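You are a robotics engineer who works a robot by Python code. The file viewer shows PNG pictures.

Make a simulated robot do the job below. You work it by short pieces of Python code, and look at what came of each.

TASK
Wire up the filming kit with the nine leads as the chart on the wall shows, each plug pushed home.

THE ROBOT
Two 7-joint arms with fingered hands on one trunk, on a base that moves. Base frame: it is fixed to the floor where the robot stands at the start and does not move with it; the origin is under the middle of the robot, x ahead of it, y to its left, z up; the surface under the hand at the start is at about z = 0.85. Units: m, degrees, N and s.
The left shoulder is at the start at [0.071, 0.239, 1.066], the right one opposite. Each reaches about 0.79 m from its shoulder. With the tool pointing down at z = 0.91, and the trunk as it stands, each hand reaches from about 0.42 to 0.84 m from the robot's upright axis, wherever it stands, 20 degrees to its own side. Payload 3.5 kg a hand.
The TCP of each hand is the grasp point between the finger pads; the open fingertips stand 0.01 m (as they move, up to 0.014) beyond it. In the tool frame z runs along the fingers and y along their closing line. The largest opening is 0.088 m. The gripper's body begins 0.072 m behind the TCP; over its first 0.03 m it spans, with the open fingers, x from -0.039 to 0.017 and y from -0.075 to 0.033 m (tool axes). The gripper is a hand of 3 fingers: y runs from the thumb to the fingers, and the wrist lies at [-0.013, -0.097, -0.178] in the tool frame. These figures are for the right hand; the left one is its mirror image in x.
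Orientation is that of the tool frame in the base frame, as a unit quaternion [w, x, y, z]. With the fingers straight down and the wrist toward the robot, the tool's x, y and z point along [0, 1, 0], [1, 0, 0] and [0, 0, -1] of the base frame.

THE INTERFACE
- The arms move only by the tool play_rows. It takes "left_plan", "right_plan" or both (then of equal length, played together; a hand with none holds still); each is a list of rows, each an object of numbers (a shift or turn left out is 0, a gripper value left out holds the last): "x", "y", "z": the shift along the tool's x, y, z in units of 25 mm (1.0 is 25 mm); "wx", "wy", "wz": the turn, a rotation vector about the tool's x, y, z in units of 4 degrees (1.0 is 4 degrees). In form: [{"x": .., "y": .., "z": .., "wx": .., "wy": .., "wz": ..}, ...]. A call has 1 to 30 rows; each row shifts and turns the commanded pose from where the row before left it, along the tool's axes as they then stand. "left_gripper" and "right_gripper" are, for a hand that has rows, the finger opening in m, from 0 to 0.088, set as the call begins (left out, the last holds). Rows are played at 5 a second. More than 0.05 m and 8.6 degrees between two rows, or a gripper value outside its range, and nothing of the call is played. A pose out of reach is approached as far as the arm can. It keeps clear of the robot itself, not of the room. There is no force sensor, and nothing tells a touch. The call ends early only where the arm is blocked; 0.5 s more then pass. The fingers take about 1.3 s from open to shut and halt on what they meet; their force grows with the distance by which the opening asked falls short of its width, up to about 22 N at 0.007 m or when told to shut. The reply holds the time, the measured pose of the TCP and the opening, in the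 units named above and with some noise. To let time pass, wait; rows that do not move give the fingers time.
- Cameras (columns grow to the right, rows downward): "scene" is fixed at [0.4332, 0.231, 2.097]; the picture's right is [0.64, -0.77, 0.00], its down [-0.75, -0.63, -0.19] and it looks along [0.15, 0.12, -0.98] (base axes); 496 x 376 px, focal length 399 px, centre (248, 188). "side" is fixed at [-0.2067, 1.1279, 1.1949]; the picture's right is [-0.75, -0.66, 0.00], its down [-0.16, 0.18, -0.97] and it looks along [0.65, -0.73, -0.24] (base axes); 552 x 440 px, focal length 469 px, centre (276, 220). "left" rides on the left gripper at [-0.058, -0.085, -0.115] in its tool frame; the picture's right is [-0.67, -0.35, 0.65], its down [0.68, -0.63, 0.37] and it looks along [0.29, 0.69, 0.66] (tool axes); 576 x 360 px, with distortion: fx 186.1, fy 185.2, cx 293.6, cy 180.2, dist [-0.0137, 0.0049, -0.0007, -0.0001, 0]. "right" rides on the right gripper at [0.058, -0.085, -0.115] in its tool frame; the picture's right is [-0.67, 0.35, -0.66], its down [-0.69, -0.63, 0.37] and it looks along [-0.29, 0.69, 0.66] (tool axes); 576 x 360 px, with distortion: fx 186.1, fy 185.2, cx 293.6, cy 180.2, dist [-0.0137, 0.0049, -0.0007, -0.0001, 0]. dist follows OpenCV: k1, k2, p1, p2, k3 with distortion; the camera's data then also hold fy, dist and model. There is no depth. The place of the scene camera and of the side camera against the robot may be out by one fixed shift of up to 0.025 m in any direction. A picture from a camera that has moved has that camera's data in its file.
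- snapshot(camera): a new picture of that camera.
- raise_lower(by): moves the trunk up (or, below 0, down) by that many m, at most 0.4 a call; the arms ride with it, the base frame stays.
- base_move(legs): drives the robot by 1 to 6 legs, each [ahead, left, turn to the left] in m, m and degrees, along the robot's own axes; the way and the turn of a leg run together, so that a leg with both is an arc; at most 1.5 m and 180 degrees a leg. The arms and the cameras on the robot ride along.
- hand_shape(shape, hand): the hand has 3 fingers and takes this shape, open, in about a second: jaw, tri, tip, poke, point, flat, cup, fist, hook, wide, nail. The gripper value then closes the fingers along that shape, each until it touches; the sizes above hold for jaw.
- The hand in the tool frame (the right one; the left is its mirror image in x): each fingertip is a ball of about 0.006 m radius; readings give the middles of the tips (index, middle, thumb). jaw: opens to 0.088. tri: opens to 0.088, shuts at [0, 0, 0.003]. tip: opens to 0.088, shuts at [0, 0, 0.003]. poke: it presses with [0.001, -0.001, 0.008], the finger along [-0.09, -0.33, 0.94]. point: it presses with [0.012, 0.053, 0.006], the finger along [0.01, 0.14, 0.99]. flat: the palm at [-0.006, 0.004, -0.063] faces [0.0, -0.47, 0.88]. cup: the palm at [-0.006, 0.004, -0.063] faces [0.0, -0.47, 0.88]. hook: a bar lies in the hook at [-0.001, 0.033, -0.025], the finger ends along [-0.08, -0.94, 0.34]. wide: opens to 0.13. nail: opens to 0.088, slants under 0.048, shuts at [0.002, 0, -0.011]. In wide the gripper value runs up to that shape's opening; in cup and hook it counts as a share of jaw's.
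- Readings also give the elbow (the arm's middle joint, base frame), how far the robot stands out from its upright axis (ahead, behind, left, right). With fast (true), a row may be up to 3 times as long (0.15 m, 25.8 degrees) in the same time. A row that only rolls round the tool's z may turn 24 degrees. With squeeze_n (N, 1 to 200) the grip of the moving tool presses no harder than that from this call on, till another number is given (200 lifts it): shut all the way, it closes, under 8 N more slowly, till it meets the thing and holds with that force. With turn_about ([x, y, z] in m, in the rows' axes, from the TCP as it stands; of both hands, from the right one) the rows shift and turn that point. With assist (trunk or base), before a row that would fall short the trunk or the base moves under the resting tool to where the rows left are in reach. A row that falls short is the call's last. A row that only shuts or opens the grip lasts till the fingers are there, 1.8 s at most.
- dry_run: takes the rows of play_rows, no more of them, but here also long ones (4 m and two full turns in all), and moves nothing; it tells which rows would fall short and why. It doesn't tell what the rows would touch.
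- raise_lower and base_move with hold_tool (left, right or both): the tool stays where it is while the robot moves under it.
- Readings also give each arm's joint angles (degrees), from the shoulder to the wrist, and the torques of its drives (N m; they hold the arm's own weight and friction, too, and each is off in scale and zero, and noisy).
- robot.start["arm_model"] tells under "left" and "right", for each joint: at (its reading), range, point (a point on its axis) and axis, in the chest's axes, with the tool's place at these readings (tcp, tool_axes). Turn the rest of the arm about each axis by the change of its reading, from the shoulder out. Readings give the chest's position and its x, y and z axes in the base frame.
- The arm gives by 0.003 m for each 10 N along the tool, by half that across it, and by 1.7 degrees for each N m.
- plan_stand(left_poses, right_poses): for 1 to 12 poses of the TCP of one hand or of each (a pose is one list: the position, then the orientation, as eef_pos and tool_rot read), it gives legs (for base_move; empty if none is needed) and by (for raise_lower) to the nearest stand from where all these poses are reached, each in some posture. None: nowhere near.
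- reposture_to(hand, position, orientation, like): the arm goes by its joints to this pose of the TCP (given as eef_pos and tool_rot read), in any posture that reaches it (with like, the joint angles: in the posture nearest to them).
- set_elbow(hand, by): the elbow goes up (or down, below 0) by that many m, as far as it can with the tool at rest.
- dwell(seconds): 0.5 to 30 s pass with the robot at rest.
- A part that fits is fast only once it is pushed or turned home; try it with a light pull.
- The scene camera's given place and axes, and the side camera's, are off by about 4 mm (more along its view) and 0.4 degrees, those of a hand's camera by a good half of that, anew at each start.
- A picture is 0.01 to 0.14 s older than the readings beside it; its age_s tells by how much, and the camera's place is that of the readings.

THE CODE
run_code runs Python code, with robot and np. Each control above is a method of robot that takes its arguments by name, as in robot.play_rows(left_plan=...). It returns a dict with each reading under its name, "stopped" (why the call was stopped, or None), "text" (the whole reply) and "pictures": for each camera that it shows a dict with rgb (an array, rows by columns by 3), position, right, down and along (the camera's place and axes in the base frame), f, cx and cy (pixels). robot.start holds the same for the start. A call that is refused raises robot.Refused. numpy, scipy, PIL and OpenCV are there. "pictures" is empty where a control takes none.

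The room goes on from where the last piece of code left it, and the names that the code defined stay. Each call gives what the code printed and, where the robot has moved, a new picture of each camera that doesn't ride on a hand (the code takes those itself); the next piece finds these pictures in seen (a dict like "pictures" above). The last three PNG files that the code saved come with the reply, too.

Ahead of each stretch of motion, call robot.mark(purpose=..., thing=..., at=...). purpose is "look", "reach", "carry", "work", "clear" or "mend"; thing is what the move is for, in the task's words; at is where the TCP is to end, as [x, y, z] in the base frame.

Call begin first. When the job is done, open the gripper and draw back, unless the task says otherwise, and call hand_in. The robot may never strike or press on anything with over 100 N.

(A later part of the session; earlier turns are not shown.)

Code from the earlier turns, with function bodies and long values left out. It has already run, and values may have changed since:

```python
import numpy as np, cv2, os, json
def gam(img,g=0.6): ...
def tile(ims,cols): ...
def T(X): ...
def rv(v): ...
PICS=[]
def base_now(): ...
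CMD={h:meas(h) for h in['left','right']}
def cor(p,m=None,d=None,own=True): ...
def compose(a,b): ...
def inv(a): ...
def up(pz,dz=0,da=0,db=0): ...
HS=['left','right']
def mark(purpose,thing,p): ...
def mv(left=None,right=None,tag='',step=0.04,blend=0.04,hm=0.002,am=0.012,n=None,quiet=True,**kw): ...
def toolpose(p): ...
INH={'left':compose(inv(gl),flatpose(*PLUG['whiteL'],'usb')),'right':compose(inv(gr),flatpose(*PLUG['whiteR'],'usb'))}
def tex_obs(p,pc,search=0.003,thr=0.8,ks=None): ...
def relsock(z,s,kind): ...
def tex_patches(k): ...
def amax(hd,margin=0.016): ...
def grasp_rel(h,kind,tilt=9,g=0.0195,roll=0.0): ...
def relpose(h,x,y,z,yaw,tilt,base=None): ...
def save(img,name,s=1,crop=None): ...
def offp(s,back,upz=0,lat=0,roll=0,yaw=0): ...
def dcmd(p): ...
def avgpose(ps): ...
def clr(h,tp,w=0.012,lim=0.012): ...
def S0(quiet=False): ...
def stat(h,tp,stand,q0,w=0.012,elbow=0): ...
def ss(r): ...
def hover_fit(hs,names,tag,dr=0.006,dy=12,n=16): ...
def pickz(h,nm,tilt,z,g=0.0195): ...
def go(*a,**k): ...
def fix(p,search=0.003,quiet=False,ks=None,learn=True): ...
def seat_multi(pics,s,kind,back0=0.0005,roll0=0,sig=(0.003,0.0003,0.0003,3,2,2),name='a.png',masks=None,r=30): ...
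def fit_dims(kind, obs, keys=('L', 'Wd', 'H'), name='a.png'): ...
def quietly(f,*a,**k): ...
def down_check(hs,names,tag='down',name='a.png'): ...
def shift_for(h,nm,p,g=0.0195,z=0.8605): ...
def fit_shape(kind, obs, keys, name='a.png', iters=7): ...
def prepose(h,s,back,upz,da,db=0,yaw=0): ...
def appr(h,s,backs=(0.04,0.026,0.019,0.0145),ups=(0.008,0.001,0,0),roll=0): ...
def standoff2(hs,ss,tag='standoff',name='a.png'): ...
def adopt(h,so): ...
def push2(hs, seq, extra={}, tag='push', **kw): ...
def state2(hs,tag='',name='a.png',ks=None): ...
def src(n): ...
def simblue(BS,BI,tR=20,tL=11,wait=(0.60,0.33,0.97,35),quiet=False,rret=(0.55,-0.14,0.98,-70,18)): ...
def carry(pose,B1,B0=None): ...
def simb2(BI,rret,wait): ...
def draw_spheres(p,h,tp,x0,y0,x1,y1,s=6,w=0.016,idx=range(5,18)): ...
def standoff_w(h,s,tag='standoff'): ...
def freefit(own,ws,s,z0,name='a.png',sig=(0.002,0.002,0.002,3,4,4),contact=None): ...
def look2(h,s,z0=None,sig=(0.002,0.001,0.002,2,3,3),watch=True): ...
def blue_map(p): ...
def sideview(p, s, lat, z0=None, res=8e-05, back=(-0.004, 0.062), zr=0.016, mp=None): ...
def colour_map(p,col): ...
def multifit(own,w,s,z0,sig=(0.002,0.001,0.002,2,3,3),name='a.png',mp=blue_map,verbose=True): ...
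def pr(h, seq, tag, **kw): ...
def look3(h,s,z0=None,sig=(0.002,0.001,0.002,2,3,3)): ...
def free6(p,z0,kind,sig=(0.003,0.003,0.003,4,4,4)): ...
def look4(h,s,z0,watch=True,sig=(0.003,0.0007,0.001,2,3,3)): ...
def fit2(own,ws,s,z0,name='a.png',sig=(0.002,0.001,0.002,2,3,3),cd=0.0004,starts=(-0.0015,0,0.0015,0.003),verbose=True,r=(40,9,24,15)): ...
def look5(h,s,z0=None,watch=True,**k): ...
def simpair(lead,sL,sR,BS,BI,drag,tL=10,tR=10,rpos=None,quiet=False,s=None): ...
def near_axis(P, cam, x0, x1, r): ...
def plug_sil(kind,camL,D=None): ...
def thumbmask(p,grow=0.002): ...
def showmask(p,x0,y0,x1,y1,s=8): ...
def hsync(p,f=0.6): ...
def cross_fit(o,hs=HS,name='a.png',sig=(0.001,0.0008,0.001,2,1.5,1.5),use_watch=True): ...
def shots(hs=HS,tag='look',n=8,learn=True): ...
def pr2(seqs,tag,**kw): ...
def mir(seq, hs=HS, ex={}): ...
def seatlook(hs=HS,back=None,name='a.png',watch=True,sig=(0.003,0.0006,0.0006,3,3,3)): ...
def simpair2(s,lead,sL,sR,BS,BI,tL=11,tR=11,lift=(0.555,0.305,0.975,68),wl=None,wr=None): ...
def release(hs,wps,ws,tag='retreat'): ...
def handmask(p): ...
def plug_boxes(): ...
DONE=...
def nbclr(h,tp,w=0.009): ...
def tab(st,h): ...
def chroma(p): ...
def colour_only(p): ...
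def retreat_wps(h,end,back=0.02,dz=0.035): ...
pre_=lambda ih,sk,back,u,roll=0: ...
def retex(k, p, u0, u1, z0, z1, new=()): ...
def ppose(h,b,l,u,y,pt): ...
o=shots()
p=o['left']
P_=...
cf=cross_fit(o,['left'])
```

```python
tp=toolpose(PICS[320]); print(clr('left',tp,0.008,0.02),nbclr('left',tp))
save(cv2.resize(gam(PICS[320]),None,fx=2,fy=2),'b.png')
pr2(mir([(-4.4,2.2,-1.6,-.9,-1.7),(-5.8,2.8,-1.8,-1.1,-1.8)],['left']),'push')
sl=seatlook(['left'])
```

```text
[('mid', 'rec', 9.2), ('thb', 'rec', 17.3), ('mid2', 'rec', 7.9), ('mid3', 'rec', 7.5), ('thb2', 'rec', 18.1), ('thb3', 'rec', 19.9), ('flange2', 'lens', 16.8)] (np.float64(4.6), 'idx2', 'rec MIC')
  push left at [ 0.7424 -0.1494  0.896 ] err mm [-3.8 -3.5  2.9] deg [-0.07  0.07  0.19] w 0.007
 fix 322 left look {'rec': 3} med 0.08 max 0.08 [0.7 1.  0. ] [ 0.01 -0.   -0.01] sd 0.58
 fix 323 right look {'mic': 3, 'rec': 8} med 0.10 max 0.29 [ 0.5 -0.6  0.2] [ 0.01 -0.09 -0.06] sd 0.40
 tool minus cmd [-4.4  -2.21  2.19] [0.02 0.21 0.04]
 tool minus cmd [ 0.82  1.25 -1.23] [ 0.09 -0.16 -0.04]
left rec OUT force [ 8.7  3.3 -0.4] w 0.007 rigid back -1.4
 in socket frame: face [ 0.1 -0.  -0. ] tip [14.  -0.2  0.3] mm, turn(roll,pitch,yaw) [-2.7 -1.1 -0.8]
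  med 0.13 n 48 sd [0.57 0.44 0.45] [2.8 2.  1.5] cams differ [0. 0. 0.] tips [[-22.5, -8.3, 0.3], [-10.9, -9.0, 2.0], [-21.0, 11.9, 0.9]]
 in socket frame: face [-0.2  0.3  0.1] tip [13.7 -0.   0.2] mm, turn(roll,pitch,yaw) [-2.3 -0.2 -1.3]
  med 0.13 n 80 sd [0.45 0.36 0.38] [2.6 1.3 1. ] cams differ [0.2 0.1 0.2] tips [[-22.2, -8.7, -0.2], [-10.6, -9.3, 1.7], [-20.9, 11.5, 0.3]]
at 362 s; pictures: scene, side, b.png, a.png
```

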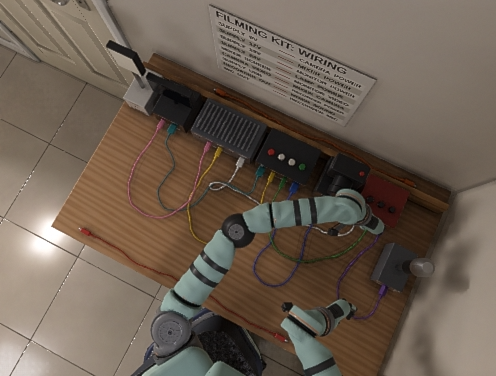

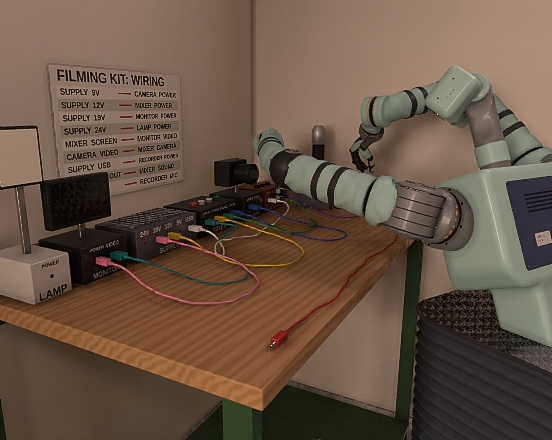

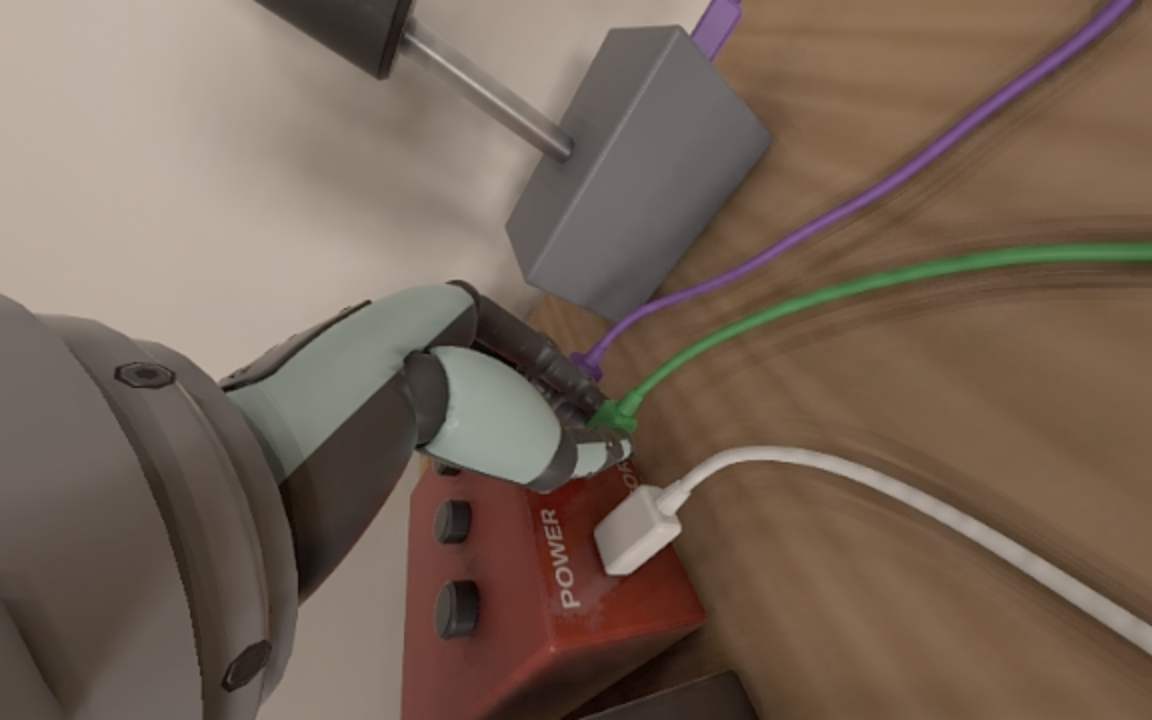

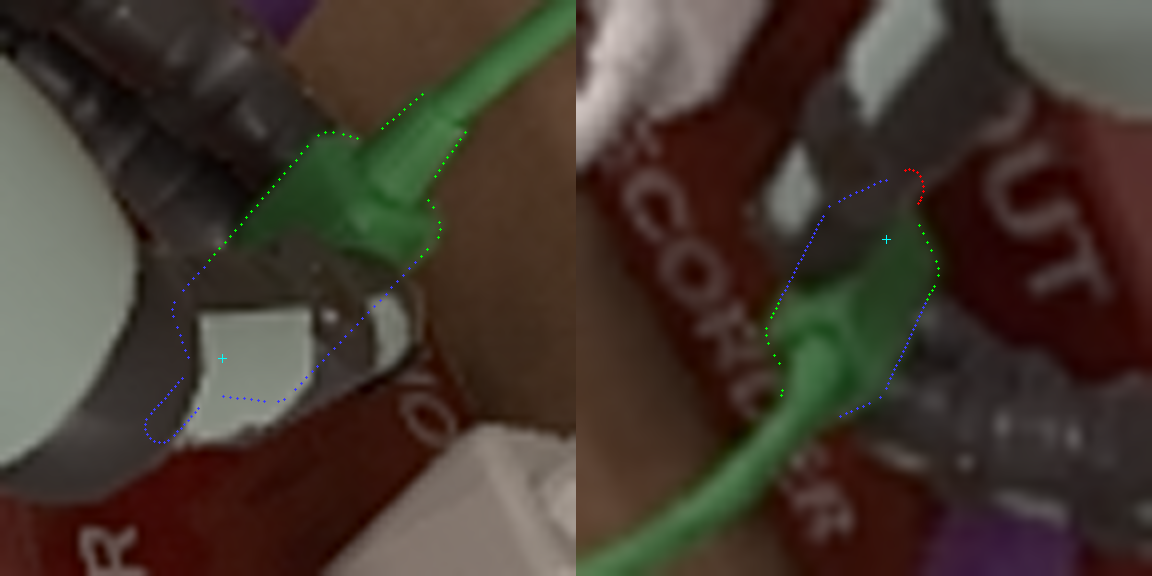

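```python
pr2(mir([(-7.0,3.1,-2.1,-1.1,-2),(-7.8,3.3,-2.3,-1.1,-2)],['left']),'home')
sl=seatlook(['left'],back=0.0003)
```

```text
home left at [ 0.7429 -0.1493  0.8958] err mm [-5.3 -3.8  3.3] deg [ 0.04  0.02 -0.02] w 0.007
 fix 324 left look {'rec': 3} med 0.05 max 0.06 [0.7 1.2 0.1] [ 0.   -0.01 -0.01] sd 0.57
 fix 325 right look {'mic': 4, 'rec': 7} med 0.07 max 0.15 [ 0.3 -0.5  0.4] [ 0.01 -0.09 -0.06] sd 0.40
 tool minus cmd [-5.95 -2.5   2.66] [ 0.12  0.12 -0.22]
 tool minus cmd [-0.14  1.17 -0.67] [ 0.11 -0.2  -0.05]
left rec OUT force [12.1  2.6 -1.2] w 0.007 rigid back -1.9
 in socket frame: face [ 0.  -0.1  0.1] tip [13.9 -0.3  0.4] mm, turn(roll,pitch,yaw) [-2.  -1.2 -0.9]
  med 0.13 n 51 sd [0.57 0.43 0.45] [2.7 2.  1.6] cams differ [0. 0. 0.] tips [[-22.1, -8.1, 0.2], [-10.5, -8.7, 2.0], [-20.5, 12.2, 0.6]]
 in socket frame: face [-0.   0.2  0.2] tip [13.9  0.1  0.5] mm, turn(roll,pitch,yaw) [-1.2 -1.  -0.7]
  med 0.14 n 81 sd [0.43 0.37 0.38] [2.6 1.2 1. ] cams differ [0.1 0.2 0.1] tips [[-22.0, -8.3, 0.1], [-10.4, -9.0, 1.9], [-20.4, 11.9, 0.2]]
at 363 s; pictures: scene, side, a.png
```

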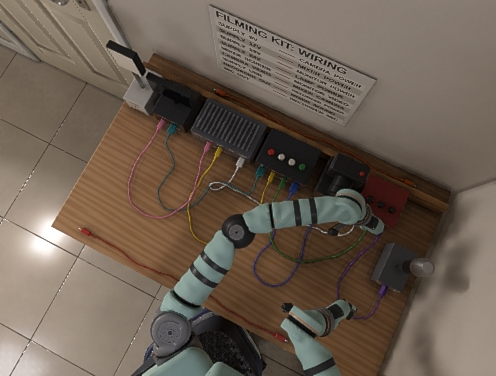

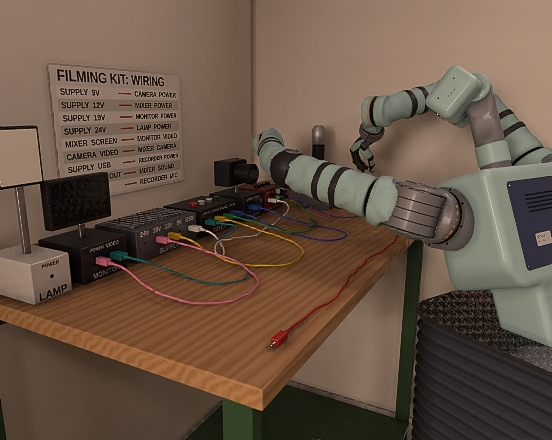

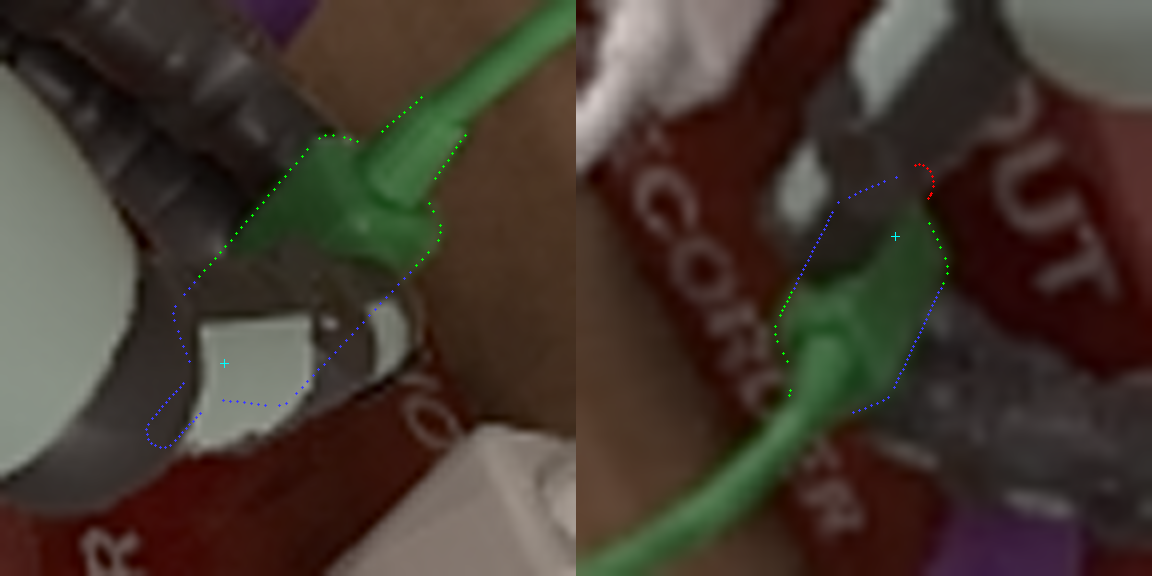

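```python
mark('work','light pull on the green plug at RECORDER OUT',ppose('left',1,0,0,0,0)[0])
pr2({'left':[(-4.6,2.0,-1.4,-.6,-1.4),(-1.6,0.9,-0.6,-.2,-.8)]},'ease')
pr2({'left':[(-1.6,0.9,-0.6,-.2,-.8),(0,0.5,-0.3,0,-.6),(1.4,0.3,-0.2,0,-.6)]},'pull',squeeze_n=2,left_gripper=0.0)
sl=seatlook(['left'],back=0.0003)
```

```text
ease left at [ 0.7415 -0.1497  0.894 ] err mm [-0.5 -1.5 -0.7] deg [0.2  0.21 0.21] w 0.0075
  pull left at [ 0.74   -0.1484  0.8963] err mm [1.  0.4 1.1] deg [0.06 0.03 0.23] w 0.0069
 fix 326 left look {'rec': 3} med 0.05 max 0.06 [1.5 1.5 0.6] [ 0.01 -0.02  0.01] sd 0.58
 fix 327 right look {'mic': 4, 'rec': 7} med 0.17 max 0.30 [-0.3 -0.6  0. ] [ 0.05 -0.11 -0.11] sd 0.40
 tool minus cmd [-0.07  1.03  0.84] [ 0.09 -0.08  0.13]
 tool minus cmd [ 1.94  1.9  -1.3 ] [ 0.04 -0.05 -0.01]
left rec OUT force [-2.5  1.7 -0.2] w 0.0069 rigid back 1.5
 in socket frame: face [-0.2 -0.2  0.2] tip [13.6 -0.6  0.5] mm, turn(roll,pitch,yaw) [-2.8 -1.3 -1.3]
  med 0.08 n 45 sd [0.6  0.44 0.46] [2.7 2.1 1.5] cams differ [0. 0. 0.] tips [[-27.0, -9.4, -0.4], [-12.1, -9.8, 2.7], [-22.7, 12.5, 2.3]]
 in socket frame: face [-0.8  0.2  0.4] tip [13.1 -0.4  0.3] mm, turn(roll,pitch,yaw) [-1.8  0.5 -2.5]
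  med 0.10 n 76 sd [0.42 0.35 0.38] [2.5 0.9 0.7] cams differ [0.2 0.4 0. ] tips [[-26.2, -10.3, -1.3], [-11.4, -10.4, 2.3], [-22.5, 11.7, 1.1]]
at 364 s; pictures: scene, side, a.png
```

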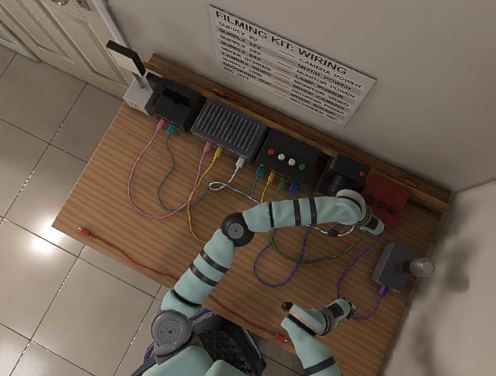

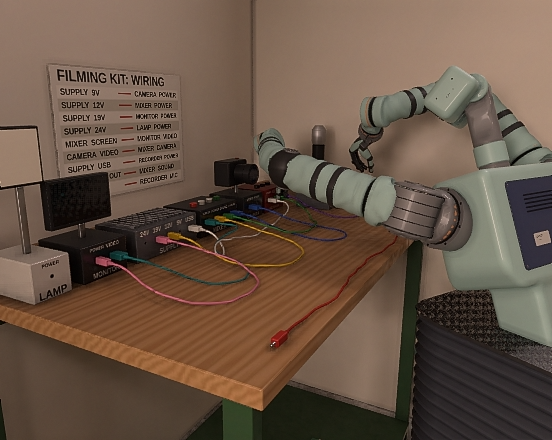

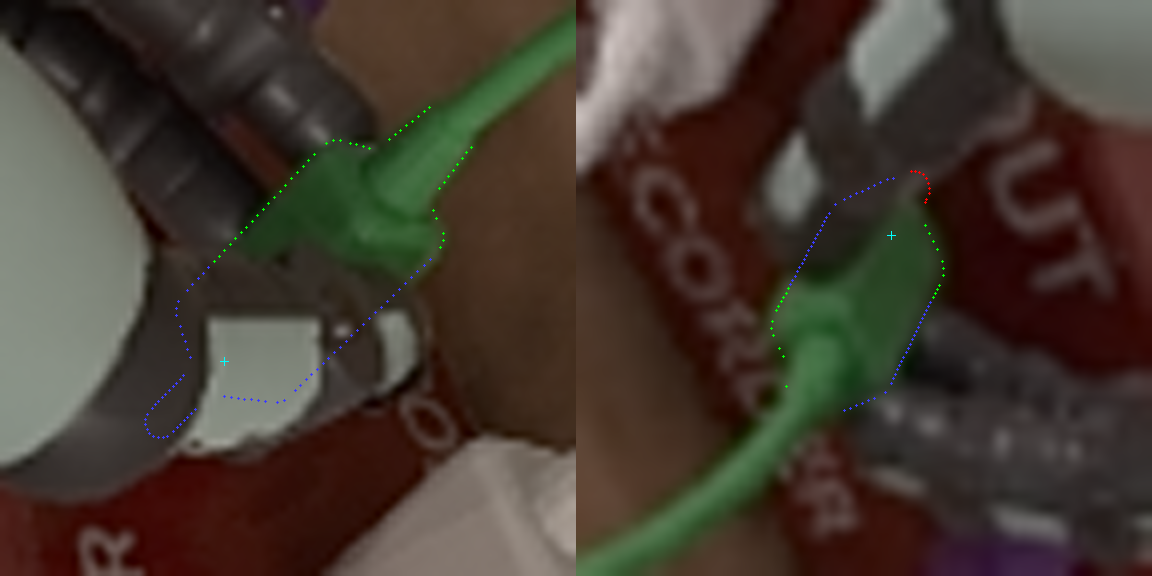

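```python
DONE.add('rec OUT')
for roll in(-6,-3,0,3,6): print(roll,nbclr('left',compose(offp('sup 9V',0,0,0,roll),grasp_rel('left','dc',11,g=0.0205))))
QS=(-0.19,0.29,0)
s=S0()
endL=relpose('left',0.57,0.25,0.975,55,11)
s.move([up(CMD['left'],0.012,-0.003),up(CMD['left'],0.035,-0.03),endL],None,'retreat',w=0.017)
s.go(*QS)
gs={h:pickz(h,'red'+h[0].upper(),11,0.861,g=0.0205) for h in HS}
s.move(*[[up(gs[h],0.04),gs[h]] for h in HS],'pick',w=0.022)
s1=s.copy()
for QI_,rollR in(((0.056,0.25,0),10),((0.056,0.28,0),10),((0.056,0.28,0),5),((0.045,0.25,-8),10)):
    s=s1.copy(); print('---',QI_,rollR)
    s.move([up(gs['left'],0.04),relpose('left',0.555,0.29,0.975,68,11,QS)],[up(gs['right'],0.04),relpose('right',0.555,-0.32,0.975,-68,11,QS)],'lift',w=0.008); s.go(*QI_)
    iL=inv(grasp_rel('left','dc',11,g=0.02)); iR=inv(grasp_rel('right','dc',11,g=0.02))
    pit=lambda ih,sk,back,u,roll,pt:compose((offp(sk,back,u,0,0)[0],offp(sk,back,u,0,0)[1]@rv([0,pt,0])@rv([roll,0,0])),inv(ih))
    s.move([pre_(iL,'sup 9V',0.05,0.025),pre_(iL,'sup 9V',0.02,0),pre_(iL,'sup 9V',-0.002,0)],[pit(iR,'cam POWER',0.05,0.025,rollR,0),pit(iR,'cam POWER',0.02,0,rollR,-1),pit(iR,'cam POWER',-0.002,0,rollR,-3)],'ins')
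```

```text
-6 (np.float64(3.5), 'idx2', 'sup USB')
-3 (np.float64(2.3), 'idx2', 'sup USB')
0 (np.float64(1.3), 'idx2', 'sup USB')
3 (np.float64(0.3), 'idx2', 'sup USB')
6 (np.float64(-0.5), 'idx2', 'sup USB')
retreat | arms apart 82
   l lim 31(j4) q4 56 sv 0.062 hand 14 mid2/rec arm 30 flange/lens q [135  94 -89 113 120 -76  34] el [0.48 0.4  1.1 ]
base[-0.19   0.29   0.    -0.078] | arms apart 87
   l lim 31(j4) q4 113 sv 0.104 hand 119 mid3/lens arm 85 shoulder/table q [135  94 -89 113 120 -76  34] el [0.07 0.78 1.1 ]
   r lim 13(j1) q4 92 sv 0.112 hand 156 idx3/table arm 71 elbow/rwall q [ 157   33  -99   92  133 -117  108] el [0.16 0.09 1.21]
pick | arms apart 106
   l lim 14(j4) q4 115 sv 0.096 hand 21 idx3/table arm 92 flange/table q [127 101 -99 130  92 -81  81] el [0.05 0.8  1.08]
   r lim 12(j4) q4 97 sv 0.096 hand 21 idx3/table arm 75 elbow/rwall q [ 130  106 -102  132   91  -81   80] el [ 0.02 -0.22  1.07]
--- (0.056, 0.25, 0) 10
lift | arms apart 331
   l lim 14(j4) q4 117 sv 0.098 hand 39 idx3/table arm 110 flange/table q [137 100 -90 117 116 -83  48] el [0.05 0.79 1.1 ]
   r lim 13(j4) q4 116 sv 0.098 hand 41 idx3/table arm 75 elbow/rwall q [140 102 -94 116 117 -82  43] el [ 0.03 -0.21  1.09]
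base[ 0.056  0.25   0.    -0.078] | arms apart 331
   l lim 27(j4) q4 117 sv 0.111 hand 132 mid3/mon arm 101 shoulder/table q [137 100 -90 117 116 -83  48] el [0.29 0.75 1.1 ]
   r lim 28(j4) q4 116 sv 0.110 hand 108 mid3/lens arm 45 elbow/rwall q [140 102 -94 116 117 -82  43] el [ 0.28 -0.25  1.09]
ins | arms apart 272
   l lim 20(j5) q4 66 sv 0.072 hand 2 mid3/sup arm 52 flange/sup q [116  51 -77  66 144 -76 -35] el [0.48 0.58 1.04]
   r lim 4(j5) q4 60 sv 0.066 hand 3 mid2/cam arm 21 fa1/michead q [ 95  69 -52  60 157 -96 -52] el [ 0.43 -0.19  0.99]
--- (0.056, 0.28, 0) 10
lift | arms apart 331
   l lim 14(j4) q4 117 sv 0.098 hand 39 idx3/table arm 110 flange/table q [137 100 -90 117 116 -83  48] el [0.05 0.79 1.1 ]
   r lim 13(j4) q4 116 sv 0.098 hand 41 idx3/table arm 75 elbow/rwall q [140 102 -94 116 117 -82  43] el [ 0.03 -0.21  1.09]
base[ 0.056  0.28   0.    -0.078] | arms apart 331
   l lim 27(j4) q4 117 sv 0.111 hand 132 mid3/mon arm 101 shoulder/table q [137 100 -90 117 116 -83  48] el [0.29 0.78 1.1 ]
   r lim 28(j4) q4 116 sv 0.110 hand 106 mid3/lens arm 75 elbow/rwall q [140 102 -94 116 117 -82  43] el [ 0.28 -0.22  1.09]
ins | arms apart 272
   l lim 22(j5) q4 64 sv 0.071 hand 2 mid3/sup arm 52 flange/sup q [117  46 -76  64 142 -76 -33] el [0.49 0.59 1.04]
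   r lim 3(j5) q4 55 sv 0.061 hand 3 mid2/cam arm 26 fa1/michead q [  92   68  -45   55  156 -104  -51] el [ 0.43 -0.15  0.98]
--- (0.056, 0.28, 0) 5
lift | arms apart 331
   l lim 14(j4) q4 117 sv 0.098 hand 39 idx3/table arm 110 flange/table q [137 100 -90 117 116 -83  48] el [0.05 0.79 1.1 ]
   r lim 13(j4) q4 116 sv 0.098 hand 41 idx3/table arm 75 elbow/rwall q [140 102 -94 116 117 -82  43] el [ 0.03 -0.21  1.09]
base[ 0.056  0.28   0.    -0.078] | arms apart 331
   l lim 27(j4) q4 117 sv 0.111 hand 132 mid3/mon arm 101 shoulder/table q [137 100 -90 117 116 -83  48] el [0.29 0.78 1.1 ]
   r lim 28(j4) q4 116 sv 0.110 hand 106 mid3/lens arm 75 elbow/rwall q [140 102 -94 116 117 -82  43] el [ 0.28 -0.22  1.09]
ins | arms apart 269
   l lim 22(j5) q4 64 sv 0.071 hand 2 mid3/sup arm 52 flange/sup q [117  46 -76  64 142 -75 -33] el [0.49 0.59 1.04]
   r lim 3(j5) q4 57 sv 0.063 hand 3 mid2/cam arm 26 flange/lens q [  97   70  -55   57  156 -100  -52] el [ 0.42 -0.16  1.  ]
--- (0.045, 0.25, -8) 10
lift | arms apart 331
   l lim 14(j4) q4 117 sv 0.098 hand 39 idx3/table arm 110 flange/table q [137 100 -90 117 116 -83  48] el [0.05 0.79 1.1 ]
   r lim 13(j4) q4 116 sv 0.098 hand 41 idx3/table arm 75 elbow/rwall q [140 102 -94 116 117 -82  43] el [ 0.03 -0.21  1.09]
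base[ 0.045  0.25  -8.    -0.078] | arms apart 331
   l lim 27(j4) q4 117 sv 0.111 hand 111 mid3/sup arm 90 shoulder/table q [137 100 -90 117 116 -83  48] el [0.35 0.71 1.1 ]
   r lim 28(j4) q4 116 sv 0.110 hand 93 mid/mic arm 17 elbow/rwall q [140 102 -94 116 117 -82  43] el [ 0.2  -0.28  1.09]
ins | arms apart 272
   l lim 18(j5) q4 74 sv 0.079 hand 2 mid3/sup arm 52 flange/sup q [115  65 -81  74 146 -73 -35] el [0.49 0.59 1.05]
   r lim 3(j5) q4 38 sv 0.041 hand 3 mid2/cam arm 18 elbow/rwall q [ 107   50  -61   38  160 -101  -57] el [ 0.42 -0.14  1.01]
at 364 s; pictures: none, as the robot has not moved
```

```python
res=[]
for b_ in(0.20,0.23,0.26,0.29):
  for hd in(0,6):
    for tr in(-0.078,-0.03):
      for rollR in(6,13):
        s=s1.copy(); s.quiet=True; a_=amax(hd)-0.007
        s.move([up(gs['left'],0.04),relpose('left',0.555,0.29,0.975,68,11,QS)],[up(gs['right'],0.04),relpose('right',0.555,-0.30,0.975,-68,11,QS)],'lift',w=0.008); s.go(a_,b_,hd,tr); g_=s.log[-1][1]['right']['ca']
        s.move([pre_(iL,'sup 9V',0.05,0.025,-4),pre_(iL,'sup 9V',-0.002,0,-4)],[pit(iR,'cam POWER',0.05,0.025,rollR,0),pit(iR,'cam POWER',-0.002,0,rollR,-3)],'ins')
        r=s.log[-1][1]['right']; l=s.log[-1][1]['left']
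        print('b %.2f hd %d tr %.3f roll %d | go %.0f | R e %.0f lim %.0f(j%d) q4 %.0f arm %.0f %s/%s q %s| L lim %.0f'%(b_,hd,tr,rollR,g_[0]*1000,r['e']*1000,r['m'],r['j'],r['q4'],r['ca'][0]*1000,*r['ca'][1:],np.round(s.q['right']).astype(int),l['m']))
for i in range(len(PICS)):
    p=PICS[i]
    if p['cam']=='right' and abs(T(toolpose(p)[0])[1]-0.002)<0.006 and T(toolpose(p)[0])[0]>0.742: print(i,np.round(p['st']['right_joint angles']),np.round(T(np.array(p['st']['right_elbow'])),3))
```

```text
b 0.20 hd 0 tr -0.078 roll 6 | go 0 | R e 0 lim 3(j5) q4 67 arm 0 elbow/rwall q [109  70 -77  67 160 -81 -55]| L lim 13
b 0.20 hd 0 tr -0.078 roll 13 | go 0 | R e 0 lim 3(j5) q4 66 arm -1 elbow/rwall q [ 98  69 -60  66 158 -85 -54]| L lim 13
b 0.20 hd 0 tr -0.030 roll 6 | go 7 | R e 0 lim 5(j5) q4 60 arm 7 elbow/rwall q [ 98  63 -76  60 159 -78 -63]| L lim 15
b 0.20 hd 0 tr -0.030 roll 13 | go 7 | R e 0 lim 4(j5) q4 57 arm 6 elbow/rwall q [ 91  62 -63  57 159 -82 -63]| L lim 15
b 0.20 hd 6 tr -0.078 roll 6 | go 28 | R e 0 lim 5(j5) q4 71 arm 16 fa2/michead q [101  80 -68  71 157 -83 -53]| L lim 13
b 0.20 hd 6 tr -0.078 roll 13 | go 28 | R e 0 lim 3(j5) q4 70 arm 3 fa2/michead q [ 89  78 -51  70 158 -86 -52]| L lim 13
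b 0.20 hd 6 tr -0.030 roll 6 | go 35 | R e 0 lim 4(j5) q4 65 arm 21 fa2/michead q [ 95  73 -77  65 160 -76 -64]| L lim 14
b 0.20 hd 6 tr -0.030 roll 13 | go 35 | R e 0 lim 4(j5) q4 63 arm 8 fa2/michead q [ 84  71 -59  63 159 -81 -63]| L lim 14
b 0.23 hd 0 tr -0.078 roll 6 | go 30 | R e 0 lim 3(j5) q4 64 arm 24 fa2/michead q [104  71 -69  64 159 -87 -55]| L lim 16
b 0.23 hd 0 tr -0.078 roll 13 | go 30 | R e 0 lim 3(j5) q4 62 arm 11 fa1/michead q [ 94  68 -51  62 157 -93 -52]| L lim 16
b 0.23 hd 0 tr -0.030 roll 6 | go 37 | R e 0 lim 4(j5) q4 56 arm 27 flange/lens q [ 96  64 -72  56 159 -83 -64]| L lim 18
b 0.23 hd 0 tr -0.030 roll 13 | go 37 | R e 0 lim 4(j5) q4 53 arm 14 fa1/michead q [ 88  62 -57  53 158 -89 -63]| L lim 18
b 0.23 hd 6 tr -0.078 roll 6 | go 58 | R e 0 lim 3(j5) q4 68 arm 24 fa2/michead q [ 97  80 -62  68 158 -89 -53]| L lim 15
b 0.23 hd 6 tr -0.078 roll 13 | go 58 | R e 0 lim 3(j5) q4 65 arm 12 fa2/michead q [ 84  76 -41  65 156 -95 -50]| L lim 15
b 0.23 hd 6 tr -0.030 roll 6 | go 65 | R e 0 lim 3(j5) q4 62 arm 27 flange/lens q [ 91  74 -69  62 160 -82 -64]| L lim 16
b 0.23 hd 6 tr -0.030 roll 13 | go 65 | R e 0 lim 3(j5) q4 58 arm 13 fa1/michead q [ 81  71 -52  58 159 -88 -62]| L lim 16
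b 0.26 hd 0 tr -0.078 roll 6 | go 60 | R e 0 lim 3(j5) q4 60 arm 27 flange/lens q [ 99  71 -60  60 157 -95 -53]| L lim 19
b 0.26 hd 0 tr -0.078 roll 13 | go 60 | R e 0 lim 4(j5) q4 57 arm 16 fa1/michead q [  90   67  -41   57  155 -102  -50]| L lim 19
b 0.26 hd 0 tr -0.030 roll 6 | go 67 | R e 0 lim 4(j5) q4 52 arm 27 flange/lens q [ 93  64 -66  52 159 -90 -64]| L lim 20
b 0.26 hd 0 tr -0.030 roll 13 | go 67 | R e 0 lim 4(j5) q4 48 arm 19 fa1/michead q [ 85  61 -50  48 157 -97 -62]| L lim 20
b 0.26 hd 6 tr -0.078 roll 6 | go 88 | R e 0 lim 3(j5) q4 63 arm 27 flange/lens q [ 90  79 -51  63 157 -97 -52]| L lim 17
b 0.26 hd 6 tr -0.078 roll 13 | go 88 | R e 0 lim 3(j5) q4 60 arm 17 fa1/michead q [  80   74  -31   60  155 -104  -48]| L lim 17
b 0.26 hd 6 tr -0.030 roll 6 | go 90 | R e 0 lim 3(j5) q4 57 arm 27 flange/lens q [ 87  74 -63  57 159 -89 -64]| L lim 18
b 0.26 hd 6 tr -0.030 roll 13 | go 90 | R e 0 lim 4(j5) q4 53 arm 18 fa1/michead q [ 77  69 -43  53 157 -97 -61]| L lim 18
b 0.29 hd 0 tr -0.078 roll 6 | go 90 | R e 0 lim 3(j5) q4 55 arm 27 flange/lens q [  95   69  -50   55  156 -104  -52]| L lim 21
b 0.29 hd 0 tr -0.078 roll 13 | go 90 | R e 0 lim 3(j5) q4 51 arm 21 fa1/michead q [  89   66  -38   51  156 -109  -50]| L lim 21
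b 0.29 hd 0 tr -0.030 roll 6 | go 91 | R e 0 lim 4(j5) q4 46 arm 27 flange/lens q [ 90  63 -59  46 158 -97 -64]| L lim 22
b 0.29 hd 0 tr -0.030 roll 13 | go 91 | R e 0 lim 3(j5) q4 40 arm 23 wrist/michead q [  86   60  -47   40  158 -104  -63]| L lim 22
b 0.29 hd 6 tr -0.078 roll 6 | go 92 | R e 0 lim 4(j5) q4 58 arm 27 flange/lens q [  84   76  -36   58  154 -108  -48]| L lim 19
b 0.29 hd 6 tr -0.078 roll 13 | go 92 | R e 0 lim 3(j5) q4 54 arm 23 fa1/michead q [  79   72  -23   54  154 -114  -46]| L lim 19
b 0.29 hd 6 tr -0.030 roll 6 | go 93 | R e 0 lim 3(j5) q4 51 arm 27 flange/lens q [ 83  72 -54  51 158 -97 -63]| L lim 20
b 0.29 hd 6 tr -0.030 roll 13 | go 93 | R e 0 lim 3(j5) q4 46 arm 24 wrist/michead q [  76   67  -36   46  155 -106  -60]| L lim 20
190 [100.  54. -50.  67. 130. -83. -45.] [ 0.405 -0.18   0.985]
207 [105.  50. -55.  57. 136. -91. -42.] [ 0.425 -0.161  0.995]
209 [105.  51. -54.  59. 136. -90. -42.] [ 0.427 -0.165  0.994]
214 [105.  50. -53.  56. 138. -94. -47.] [ 0.428 -0.157  0.991]
216 [105.  49. -53.  54. 138. -94. -48.] [ 0.429 -0.157  0.992]
at 364 s; pictures: none, as the robot has not moved
```

```python
for b_,hd,tr in((0.265,0,-0.078),(0.265,0,-0.12)):
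  for tl,rollR in((11,7),(14,7),(11,2)):
    iR_=inv(grasp_rel('right','dc',tl,g=0.02)); tp=pit(iR_,'cam POWER',-0.002,0,rollR,-3); print('---',b_,hd,tr,tl,rollR)
    for el in(-0.06,-0.03,0,0.04,0.08,0.14):
        r=stat('right',tp,(0.056,b_,hd,tr),[105,50,-53,56,138,-94,-47],0.008,el if el else 0); print('  ',el,ss(r),np.round(r['q']).astype(int),np.round(r['el'],2))
```

```text
--- 0.265 0 -0.078 11 7
   -0.06 lim32(j5) q4 52 10 elbow/table [  85   51   -5   53  132 -129  -33] [ 0.46 -0.12  0.93]
   -0.03 lim21(j5) q4 52 28 flange/lens [  88   60  -27   53  142 -114  -43] [ 0.44 -0.15  0.96]
   0 lim11(j5) q4 53 28 flange/lens [  95   66  -48   53  153 -103  -51] [ 0.44 -0.16  0.99]
   0.04 lim0(j5) q4 53 28 flange/lens [103  70 -69  54 164 -95 -59] [ 0.43 -0.16  1.02]
   0.08 lim0(j5) q4 53 28 flange/lens [103  70 -69  54 164 -95 -59] [ 0.43 -0.16  1.02]
   0.14 lim0(j5) q4 53 28 flange/lens [103  70 -69  54 164 -95 -59] [ 0.43 -0.16  1.02]
--- 0.265 0 -0.078 14 7
   -0.06 lim32(j5) q4 57 5 elbow/table [  83   53   -8   57  132 -122  -37] [ 0.45 -0.13  0.92]
   -0.03 lim22(j5) q4 57 31 flange/lens [  86   62  -28   57  141 -108  -46] [ 0.44 -0.16  0.95]
   0 lim13(j5) q4 57 31 flange/lens [ 92  68 -46  58 151 -98 -53] [ 0.43 -0.17  0.98]
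   0.04 lim0(j5) q4 58 31 flange/lens [104  73 -72  58 164 -88 -63] [ 0.42 -0.17  1.02]
   0.08 lim0(j5) q4 58 31 flange/lens [104  73 -72  58 164 -88 -64] [ 0.42 -0.17  1.02]
   0.14 lim0(j5) q4 58 31 flange/lens [104  73 -72  58 164 -88 -64] [ 0.42 -0.17  1.02]
--- 0.265 0 -0.078 11 2
   -0.06 lim34(j5) q4 54 14 elbow/table [  86   51   -8   55  129 -129  -32] [ 0.46 -0.12  0.93]
   -0.03 lim23(j5) q4 54 21 flange/lens [  90   61  -32   55  140 -112  -42] [ 0.44 -0.15  0.97]
   0 lim14(j5) q4 55 21 flange/lens [  96   66  -50   55  149 -103  -49] [ 0.44 -0.16  0.99]
   0.04 lim1(j5) q4 55 21 flange/lens [108  70 -76  56 162 -92 -59] [ 0.43 -0.16  1.03]
   0.08 lim0(j5) q4 55 21 flange/lens [110  71 -80  56 164 -91 -61] [ 0.43 -0.16  1.04]
   0.14 lim0(j5) q4 55 21 flange/lens [110  71 -80  56 164 -91 -61] [ 0.43 -0.16  1.04]
--- 0.265 0 -0.12 11 7
   -0.06 lim24(j5) q4 56 -20 elbow/table [  93   55   -6   57  140 -135  -22] [ 0.47 -0.13  0.9 ]
   -0.03 lim16(j5) q4 57 7 elbow/table [  96   65  -27   57  147 -118  -34] [ 0.46 -0.16  0.93]
   0 lim7(j5) q4 57 27 ua3/table [ 103   71  -47   57  156 -107  -43] [ 0.45 -0.17  0.96]
   0.04 lim0(j5) q4 57 28 flange/lens [ 111   74  -65   58  164 -100  -50] [ 0.44 -0.17  0.98]
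   0.08 lim0(j5) q4 57 28 flange/lens [ 111   74  -65   58  164 -100  -50] [ 0.44 -0.17  0.98]
   0.14 lim0(j5) q4 57 28 flange/lens [ 111   74  -65   58  164 -100  -50] [ 0.44 -0.17  0.98]
--- 0.265 0 -0.12 14 7
   -0.06 lim25(j5) q4 60 -24 elbow/table [  90   58   -8   61  138 -128  -27] [ 0.47 -0.14  0.89]
   -0.03 lim17(j5) q4 61 5 elbow/table [  94   67  -28   61  146 -113  -38] [ 0.45 -0.17  0.92]
   0 lim10(j5) q4 61 27 ua3/table [ 101   73  -46   62  154 -103  -46] [ 0.44 -0.18  0.95]
   0.04 lim0(j5) q4 62 31 flange/lens [112  77 -70  62 164 -94 -55] [ 0.43 -0.18  0.99]
   0.08 lim0(j5) q4 62 31 flange/lens [112  77 -70  62 164 -94 -55] [ 0.43 -0.18  0.99]
   0.14 lim0(j5) q4 62 31 flange/lens [112  77 -70  62 164 -94 -55] [ 0.43 -0.18  0.99]
--- 0.265 0 -0.12 11 2
   -0.06 lim25(j5) q4 58 -15 elbow/table [  94   55   -9   58  138 -136  -21] [ 0.48 -0.13  0.9 ]
   -0.03 lim18(j5) q4 58 16 elbow/table [  99   66  -31   59  146 -118  -33] [ 0.46 -0.16  0.94]
   0 lim11(j5) q4 59 21 flange/lens [ 105   71  -50   59  153 -108  -42] [ 0.45 -0.17  0.96]
   0.04 lim0(j5) q4 59 21 flange/lens [118  75 -76  59 164 -98 -52] [ 0.44 -0.17  1.  ]
   0.08 lim0(j5) q4 59 21 flange/lens [118  75 -76  60 164 -97 -52] [ 0.44 -0.17  1.  ]
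   0.14 lim0(j5) q4 59 21 flange/lens [118  75 -76  60 164 -97 -52] [ 0.44 -0.17  1.  ]
at 364 s; pictures: none, as the robot has not moved
```

```python
mark('clear','the green plug at RECORDER OUT',endL[0])
release(['left'],{'left':[up(CMD['left'],0.012,-0.003),up(CMD['left'],0.035,-0.03),endL]},{'left':0.017})
o=shots(tag='out released')
seat_multi([o['right'],o['left']],'rec OUT','mini')
save(tile([cv2.resize(gam(o[h]),None,fx=1.6,fy=1.6) for h in HS],2),'b.png')
```

```text
check | arms apart 82
   l lim 31(j4) q4 56 sv 0.062 hand 14 mid2/rec arm 30 flange/lens q [135  94 -89 113 120 -76  34] el [0.48 0.4  1.1 ]
  retreat left at [0.6212 0.04   0.9765] err mm [-2.6 -2.2  1.5] deg [0.03 0.05 0.22] w 0.0139
 fix 328 left out released {'mix': 13, 'rec': 8} med 0.10 max 0.20 [-0.1  1.3  0.3] [-0.01 -0.01 -0.08] sd 0.34
 fix 329 right out released {'mic': 3, 'rec': 13} med 0.08 max 0.42 [-0.3 -0.5  0.2] [ 0.03 -0.1  -0.09] sd 0.39
 tool minus cmd [-2.22 -1.19  1.17] [ 0.06 -0.06  0.16]
 tool minus cmd [ 1.86  1.86 -1.16] [ 0.04 -0.02 -0.  ]
 in socket frame: face [-0.1  0.3  0.1] tip [13.8  0.   0.1] mm, turn(roll,pitch,yaw) [ 1.   0.2 -1.2]
  med 0.14 n 179 sd 0.39
at 367 s; pictures: scene, side, a.png, b.png
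```

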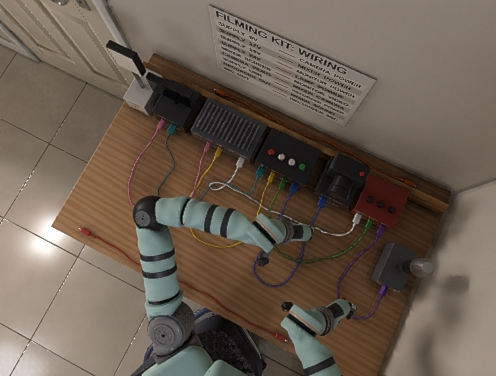

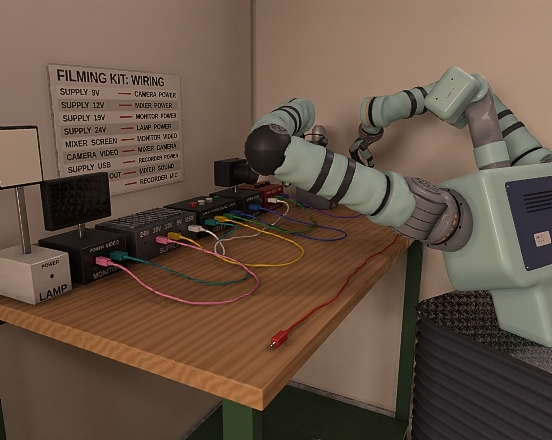

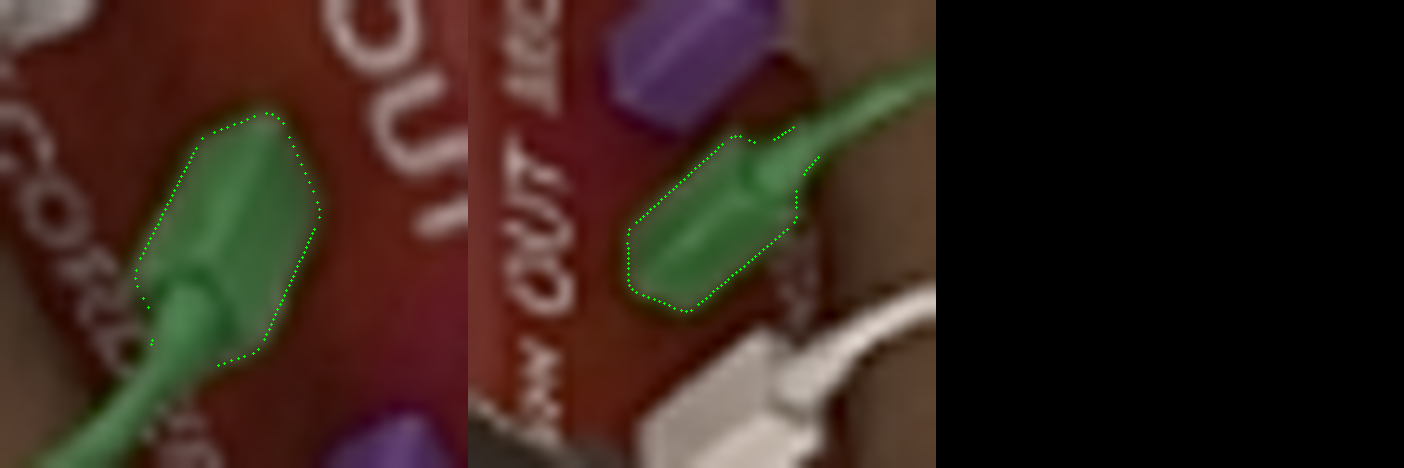

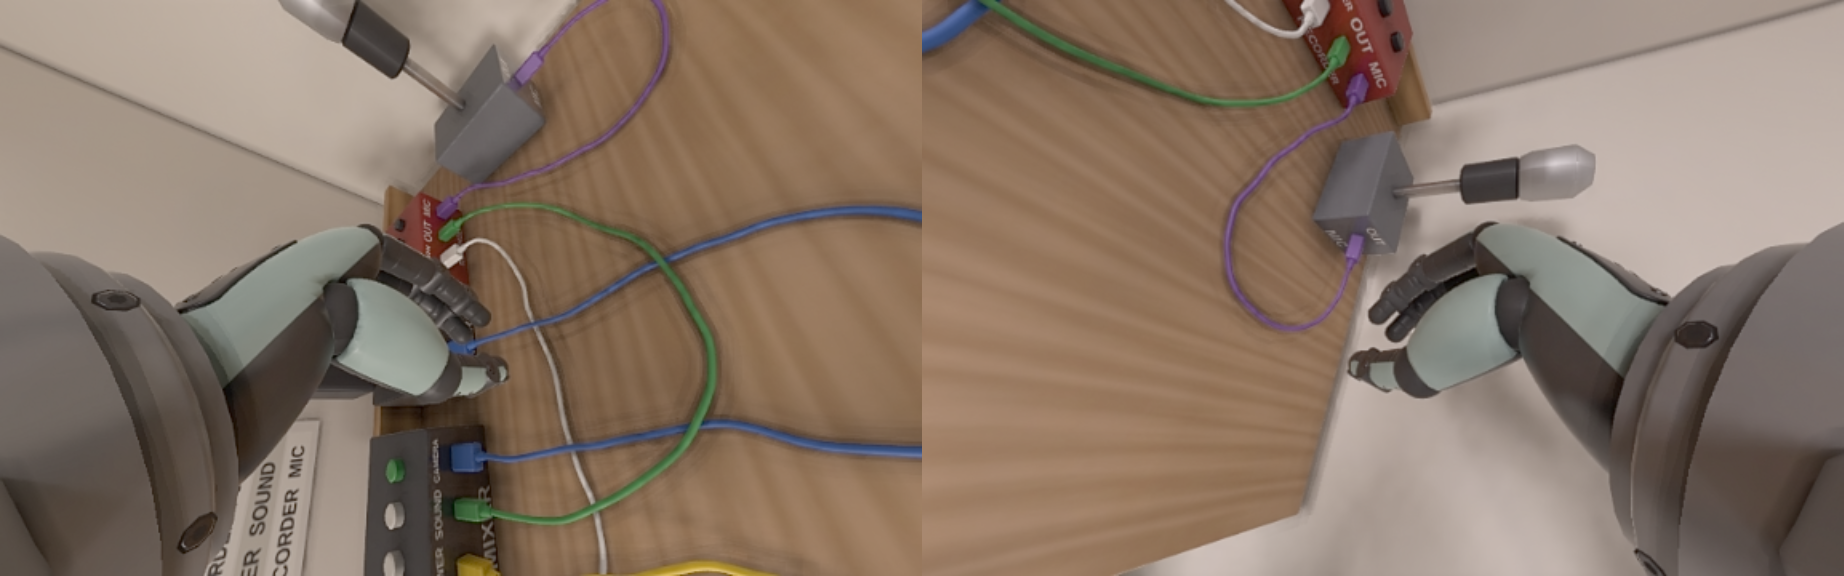

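```python
hl=pickz('left','redL',11,0.878,g=0.0205); hr=pickz('right','redR',11,0.878,g=0.0205)
s=S0(); s.go(*QS)
mark('reach','the plugs of the red lead (SUPPLY 9V to CAMERA POWER)',hl[0])
go(*QS); print(base_now())
mv([up(hl,0.03),hl],[up(hr,0.04),hr],'hover red',quiet=False,left_gripper=0.022,right_gripper=0.022)
hv=hover_fit(HS,['redL','redR'],'hover red',0.004,6,12)
```

```text
base[-0.19   0.29   0.    -0.078] | arms apart 87
   l lim 31(j4) q4 113 sv 0.105 hand 119 mid3/lens arm 84 shoulder/table q [133  94 -87 113 120 -77  34] el [0.07 0.78 1.1 ]
   r lim 12(j1) q4 92 sv 0.112 hand 156 idx3/table arm 72 elbow/rwall q [ 158   34 -100   92  133 -117  107] el [0.16 0.09 1.21]
legs [[-0.237, 0.12, 30.3]]
(np.float64(-0.18930239309150101), np.float64(0.27691243014684414), 0.5)
check | arms apart 101
   l lim 15(j4) q4 114 sv 0.098 hand 38 idx3/table arm 109 flange/table q [128 102 -96 129  95 -83  79] el [0.04 0.79 1.08]
   r lim 13(j4) q4 97 sv 0.098 hand 38 idx3/table arm 71 elbow/rwall q [ 134  106 -102  131   96  -85   80] el [ 0.03 -0.23  1.08]
  hover red left at [0.349  0.6039 0.8764] err mm [ 0.8  1.6 -1.6] deg [ 0.11  0.07 -0.24] w 0.0183
  hover red right at [ 0.3348 -0.048   0.8798] err mm [-0.8  3.4  1.8] deg [-0.02 -0.03 -0.22] w 0.0197
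 fix 330 left hover red {'mon': 16, 'lamp': 11} med 0.10 max 0.48 [ 1.6 -0.2 -0.6] [ 0.04  0.05 -0.04] sd 0.57
 tool minus cmd [ 1.08  1.58 -0.48] [ 0.02  0.21 -0.26]
redL search [ 0.3469  0.6235 89.1869] -> [ 0.3502  0.626  89.9141] 0.372
redL [ 0.3502  0.626  89.9141] -> [ 0.3504  0.626  89.4866] med 0.09 59
 fix 331 right hover red {'cam': 17, 'rec': 18} med 0.08 max 0.60 [-1.2  0.7  0.5] [ 0.06 -0.04 -0.01] sd 0.59
 tool minus cmd [-1.36  4.56  2.55] [-0.02  0.03 -0.31]
redR search [  0.3337  -0.0724 -91.0798] -> [  0.3358  -0.07   -91.8958] 0.337
redR [  0.3358  -0.07   -91.8958] -> [  0.3358  -0.07   -91.8   ] med 0.1 59
at 373 s; pictures: scene, side, a.png
```

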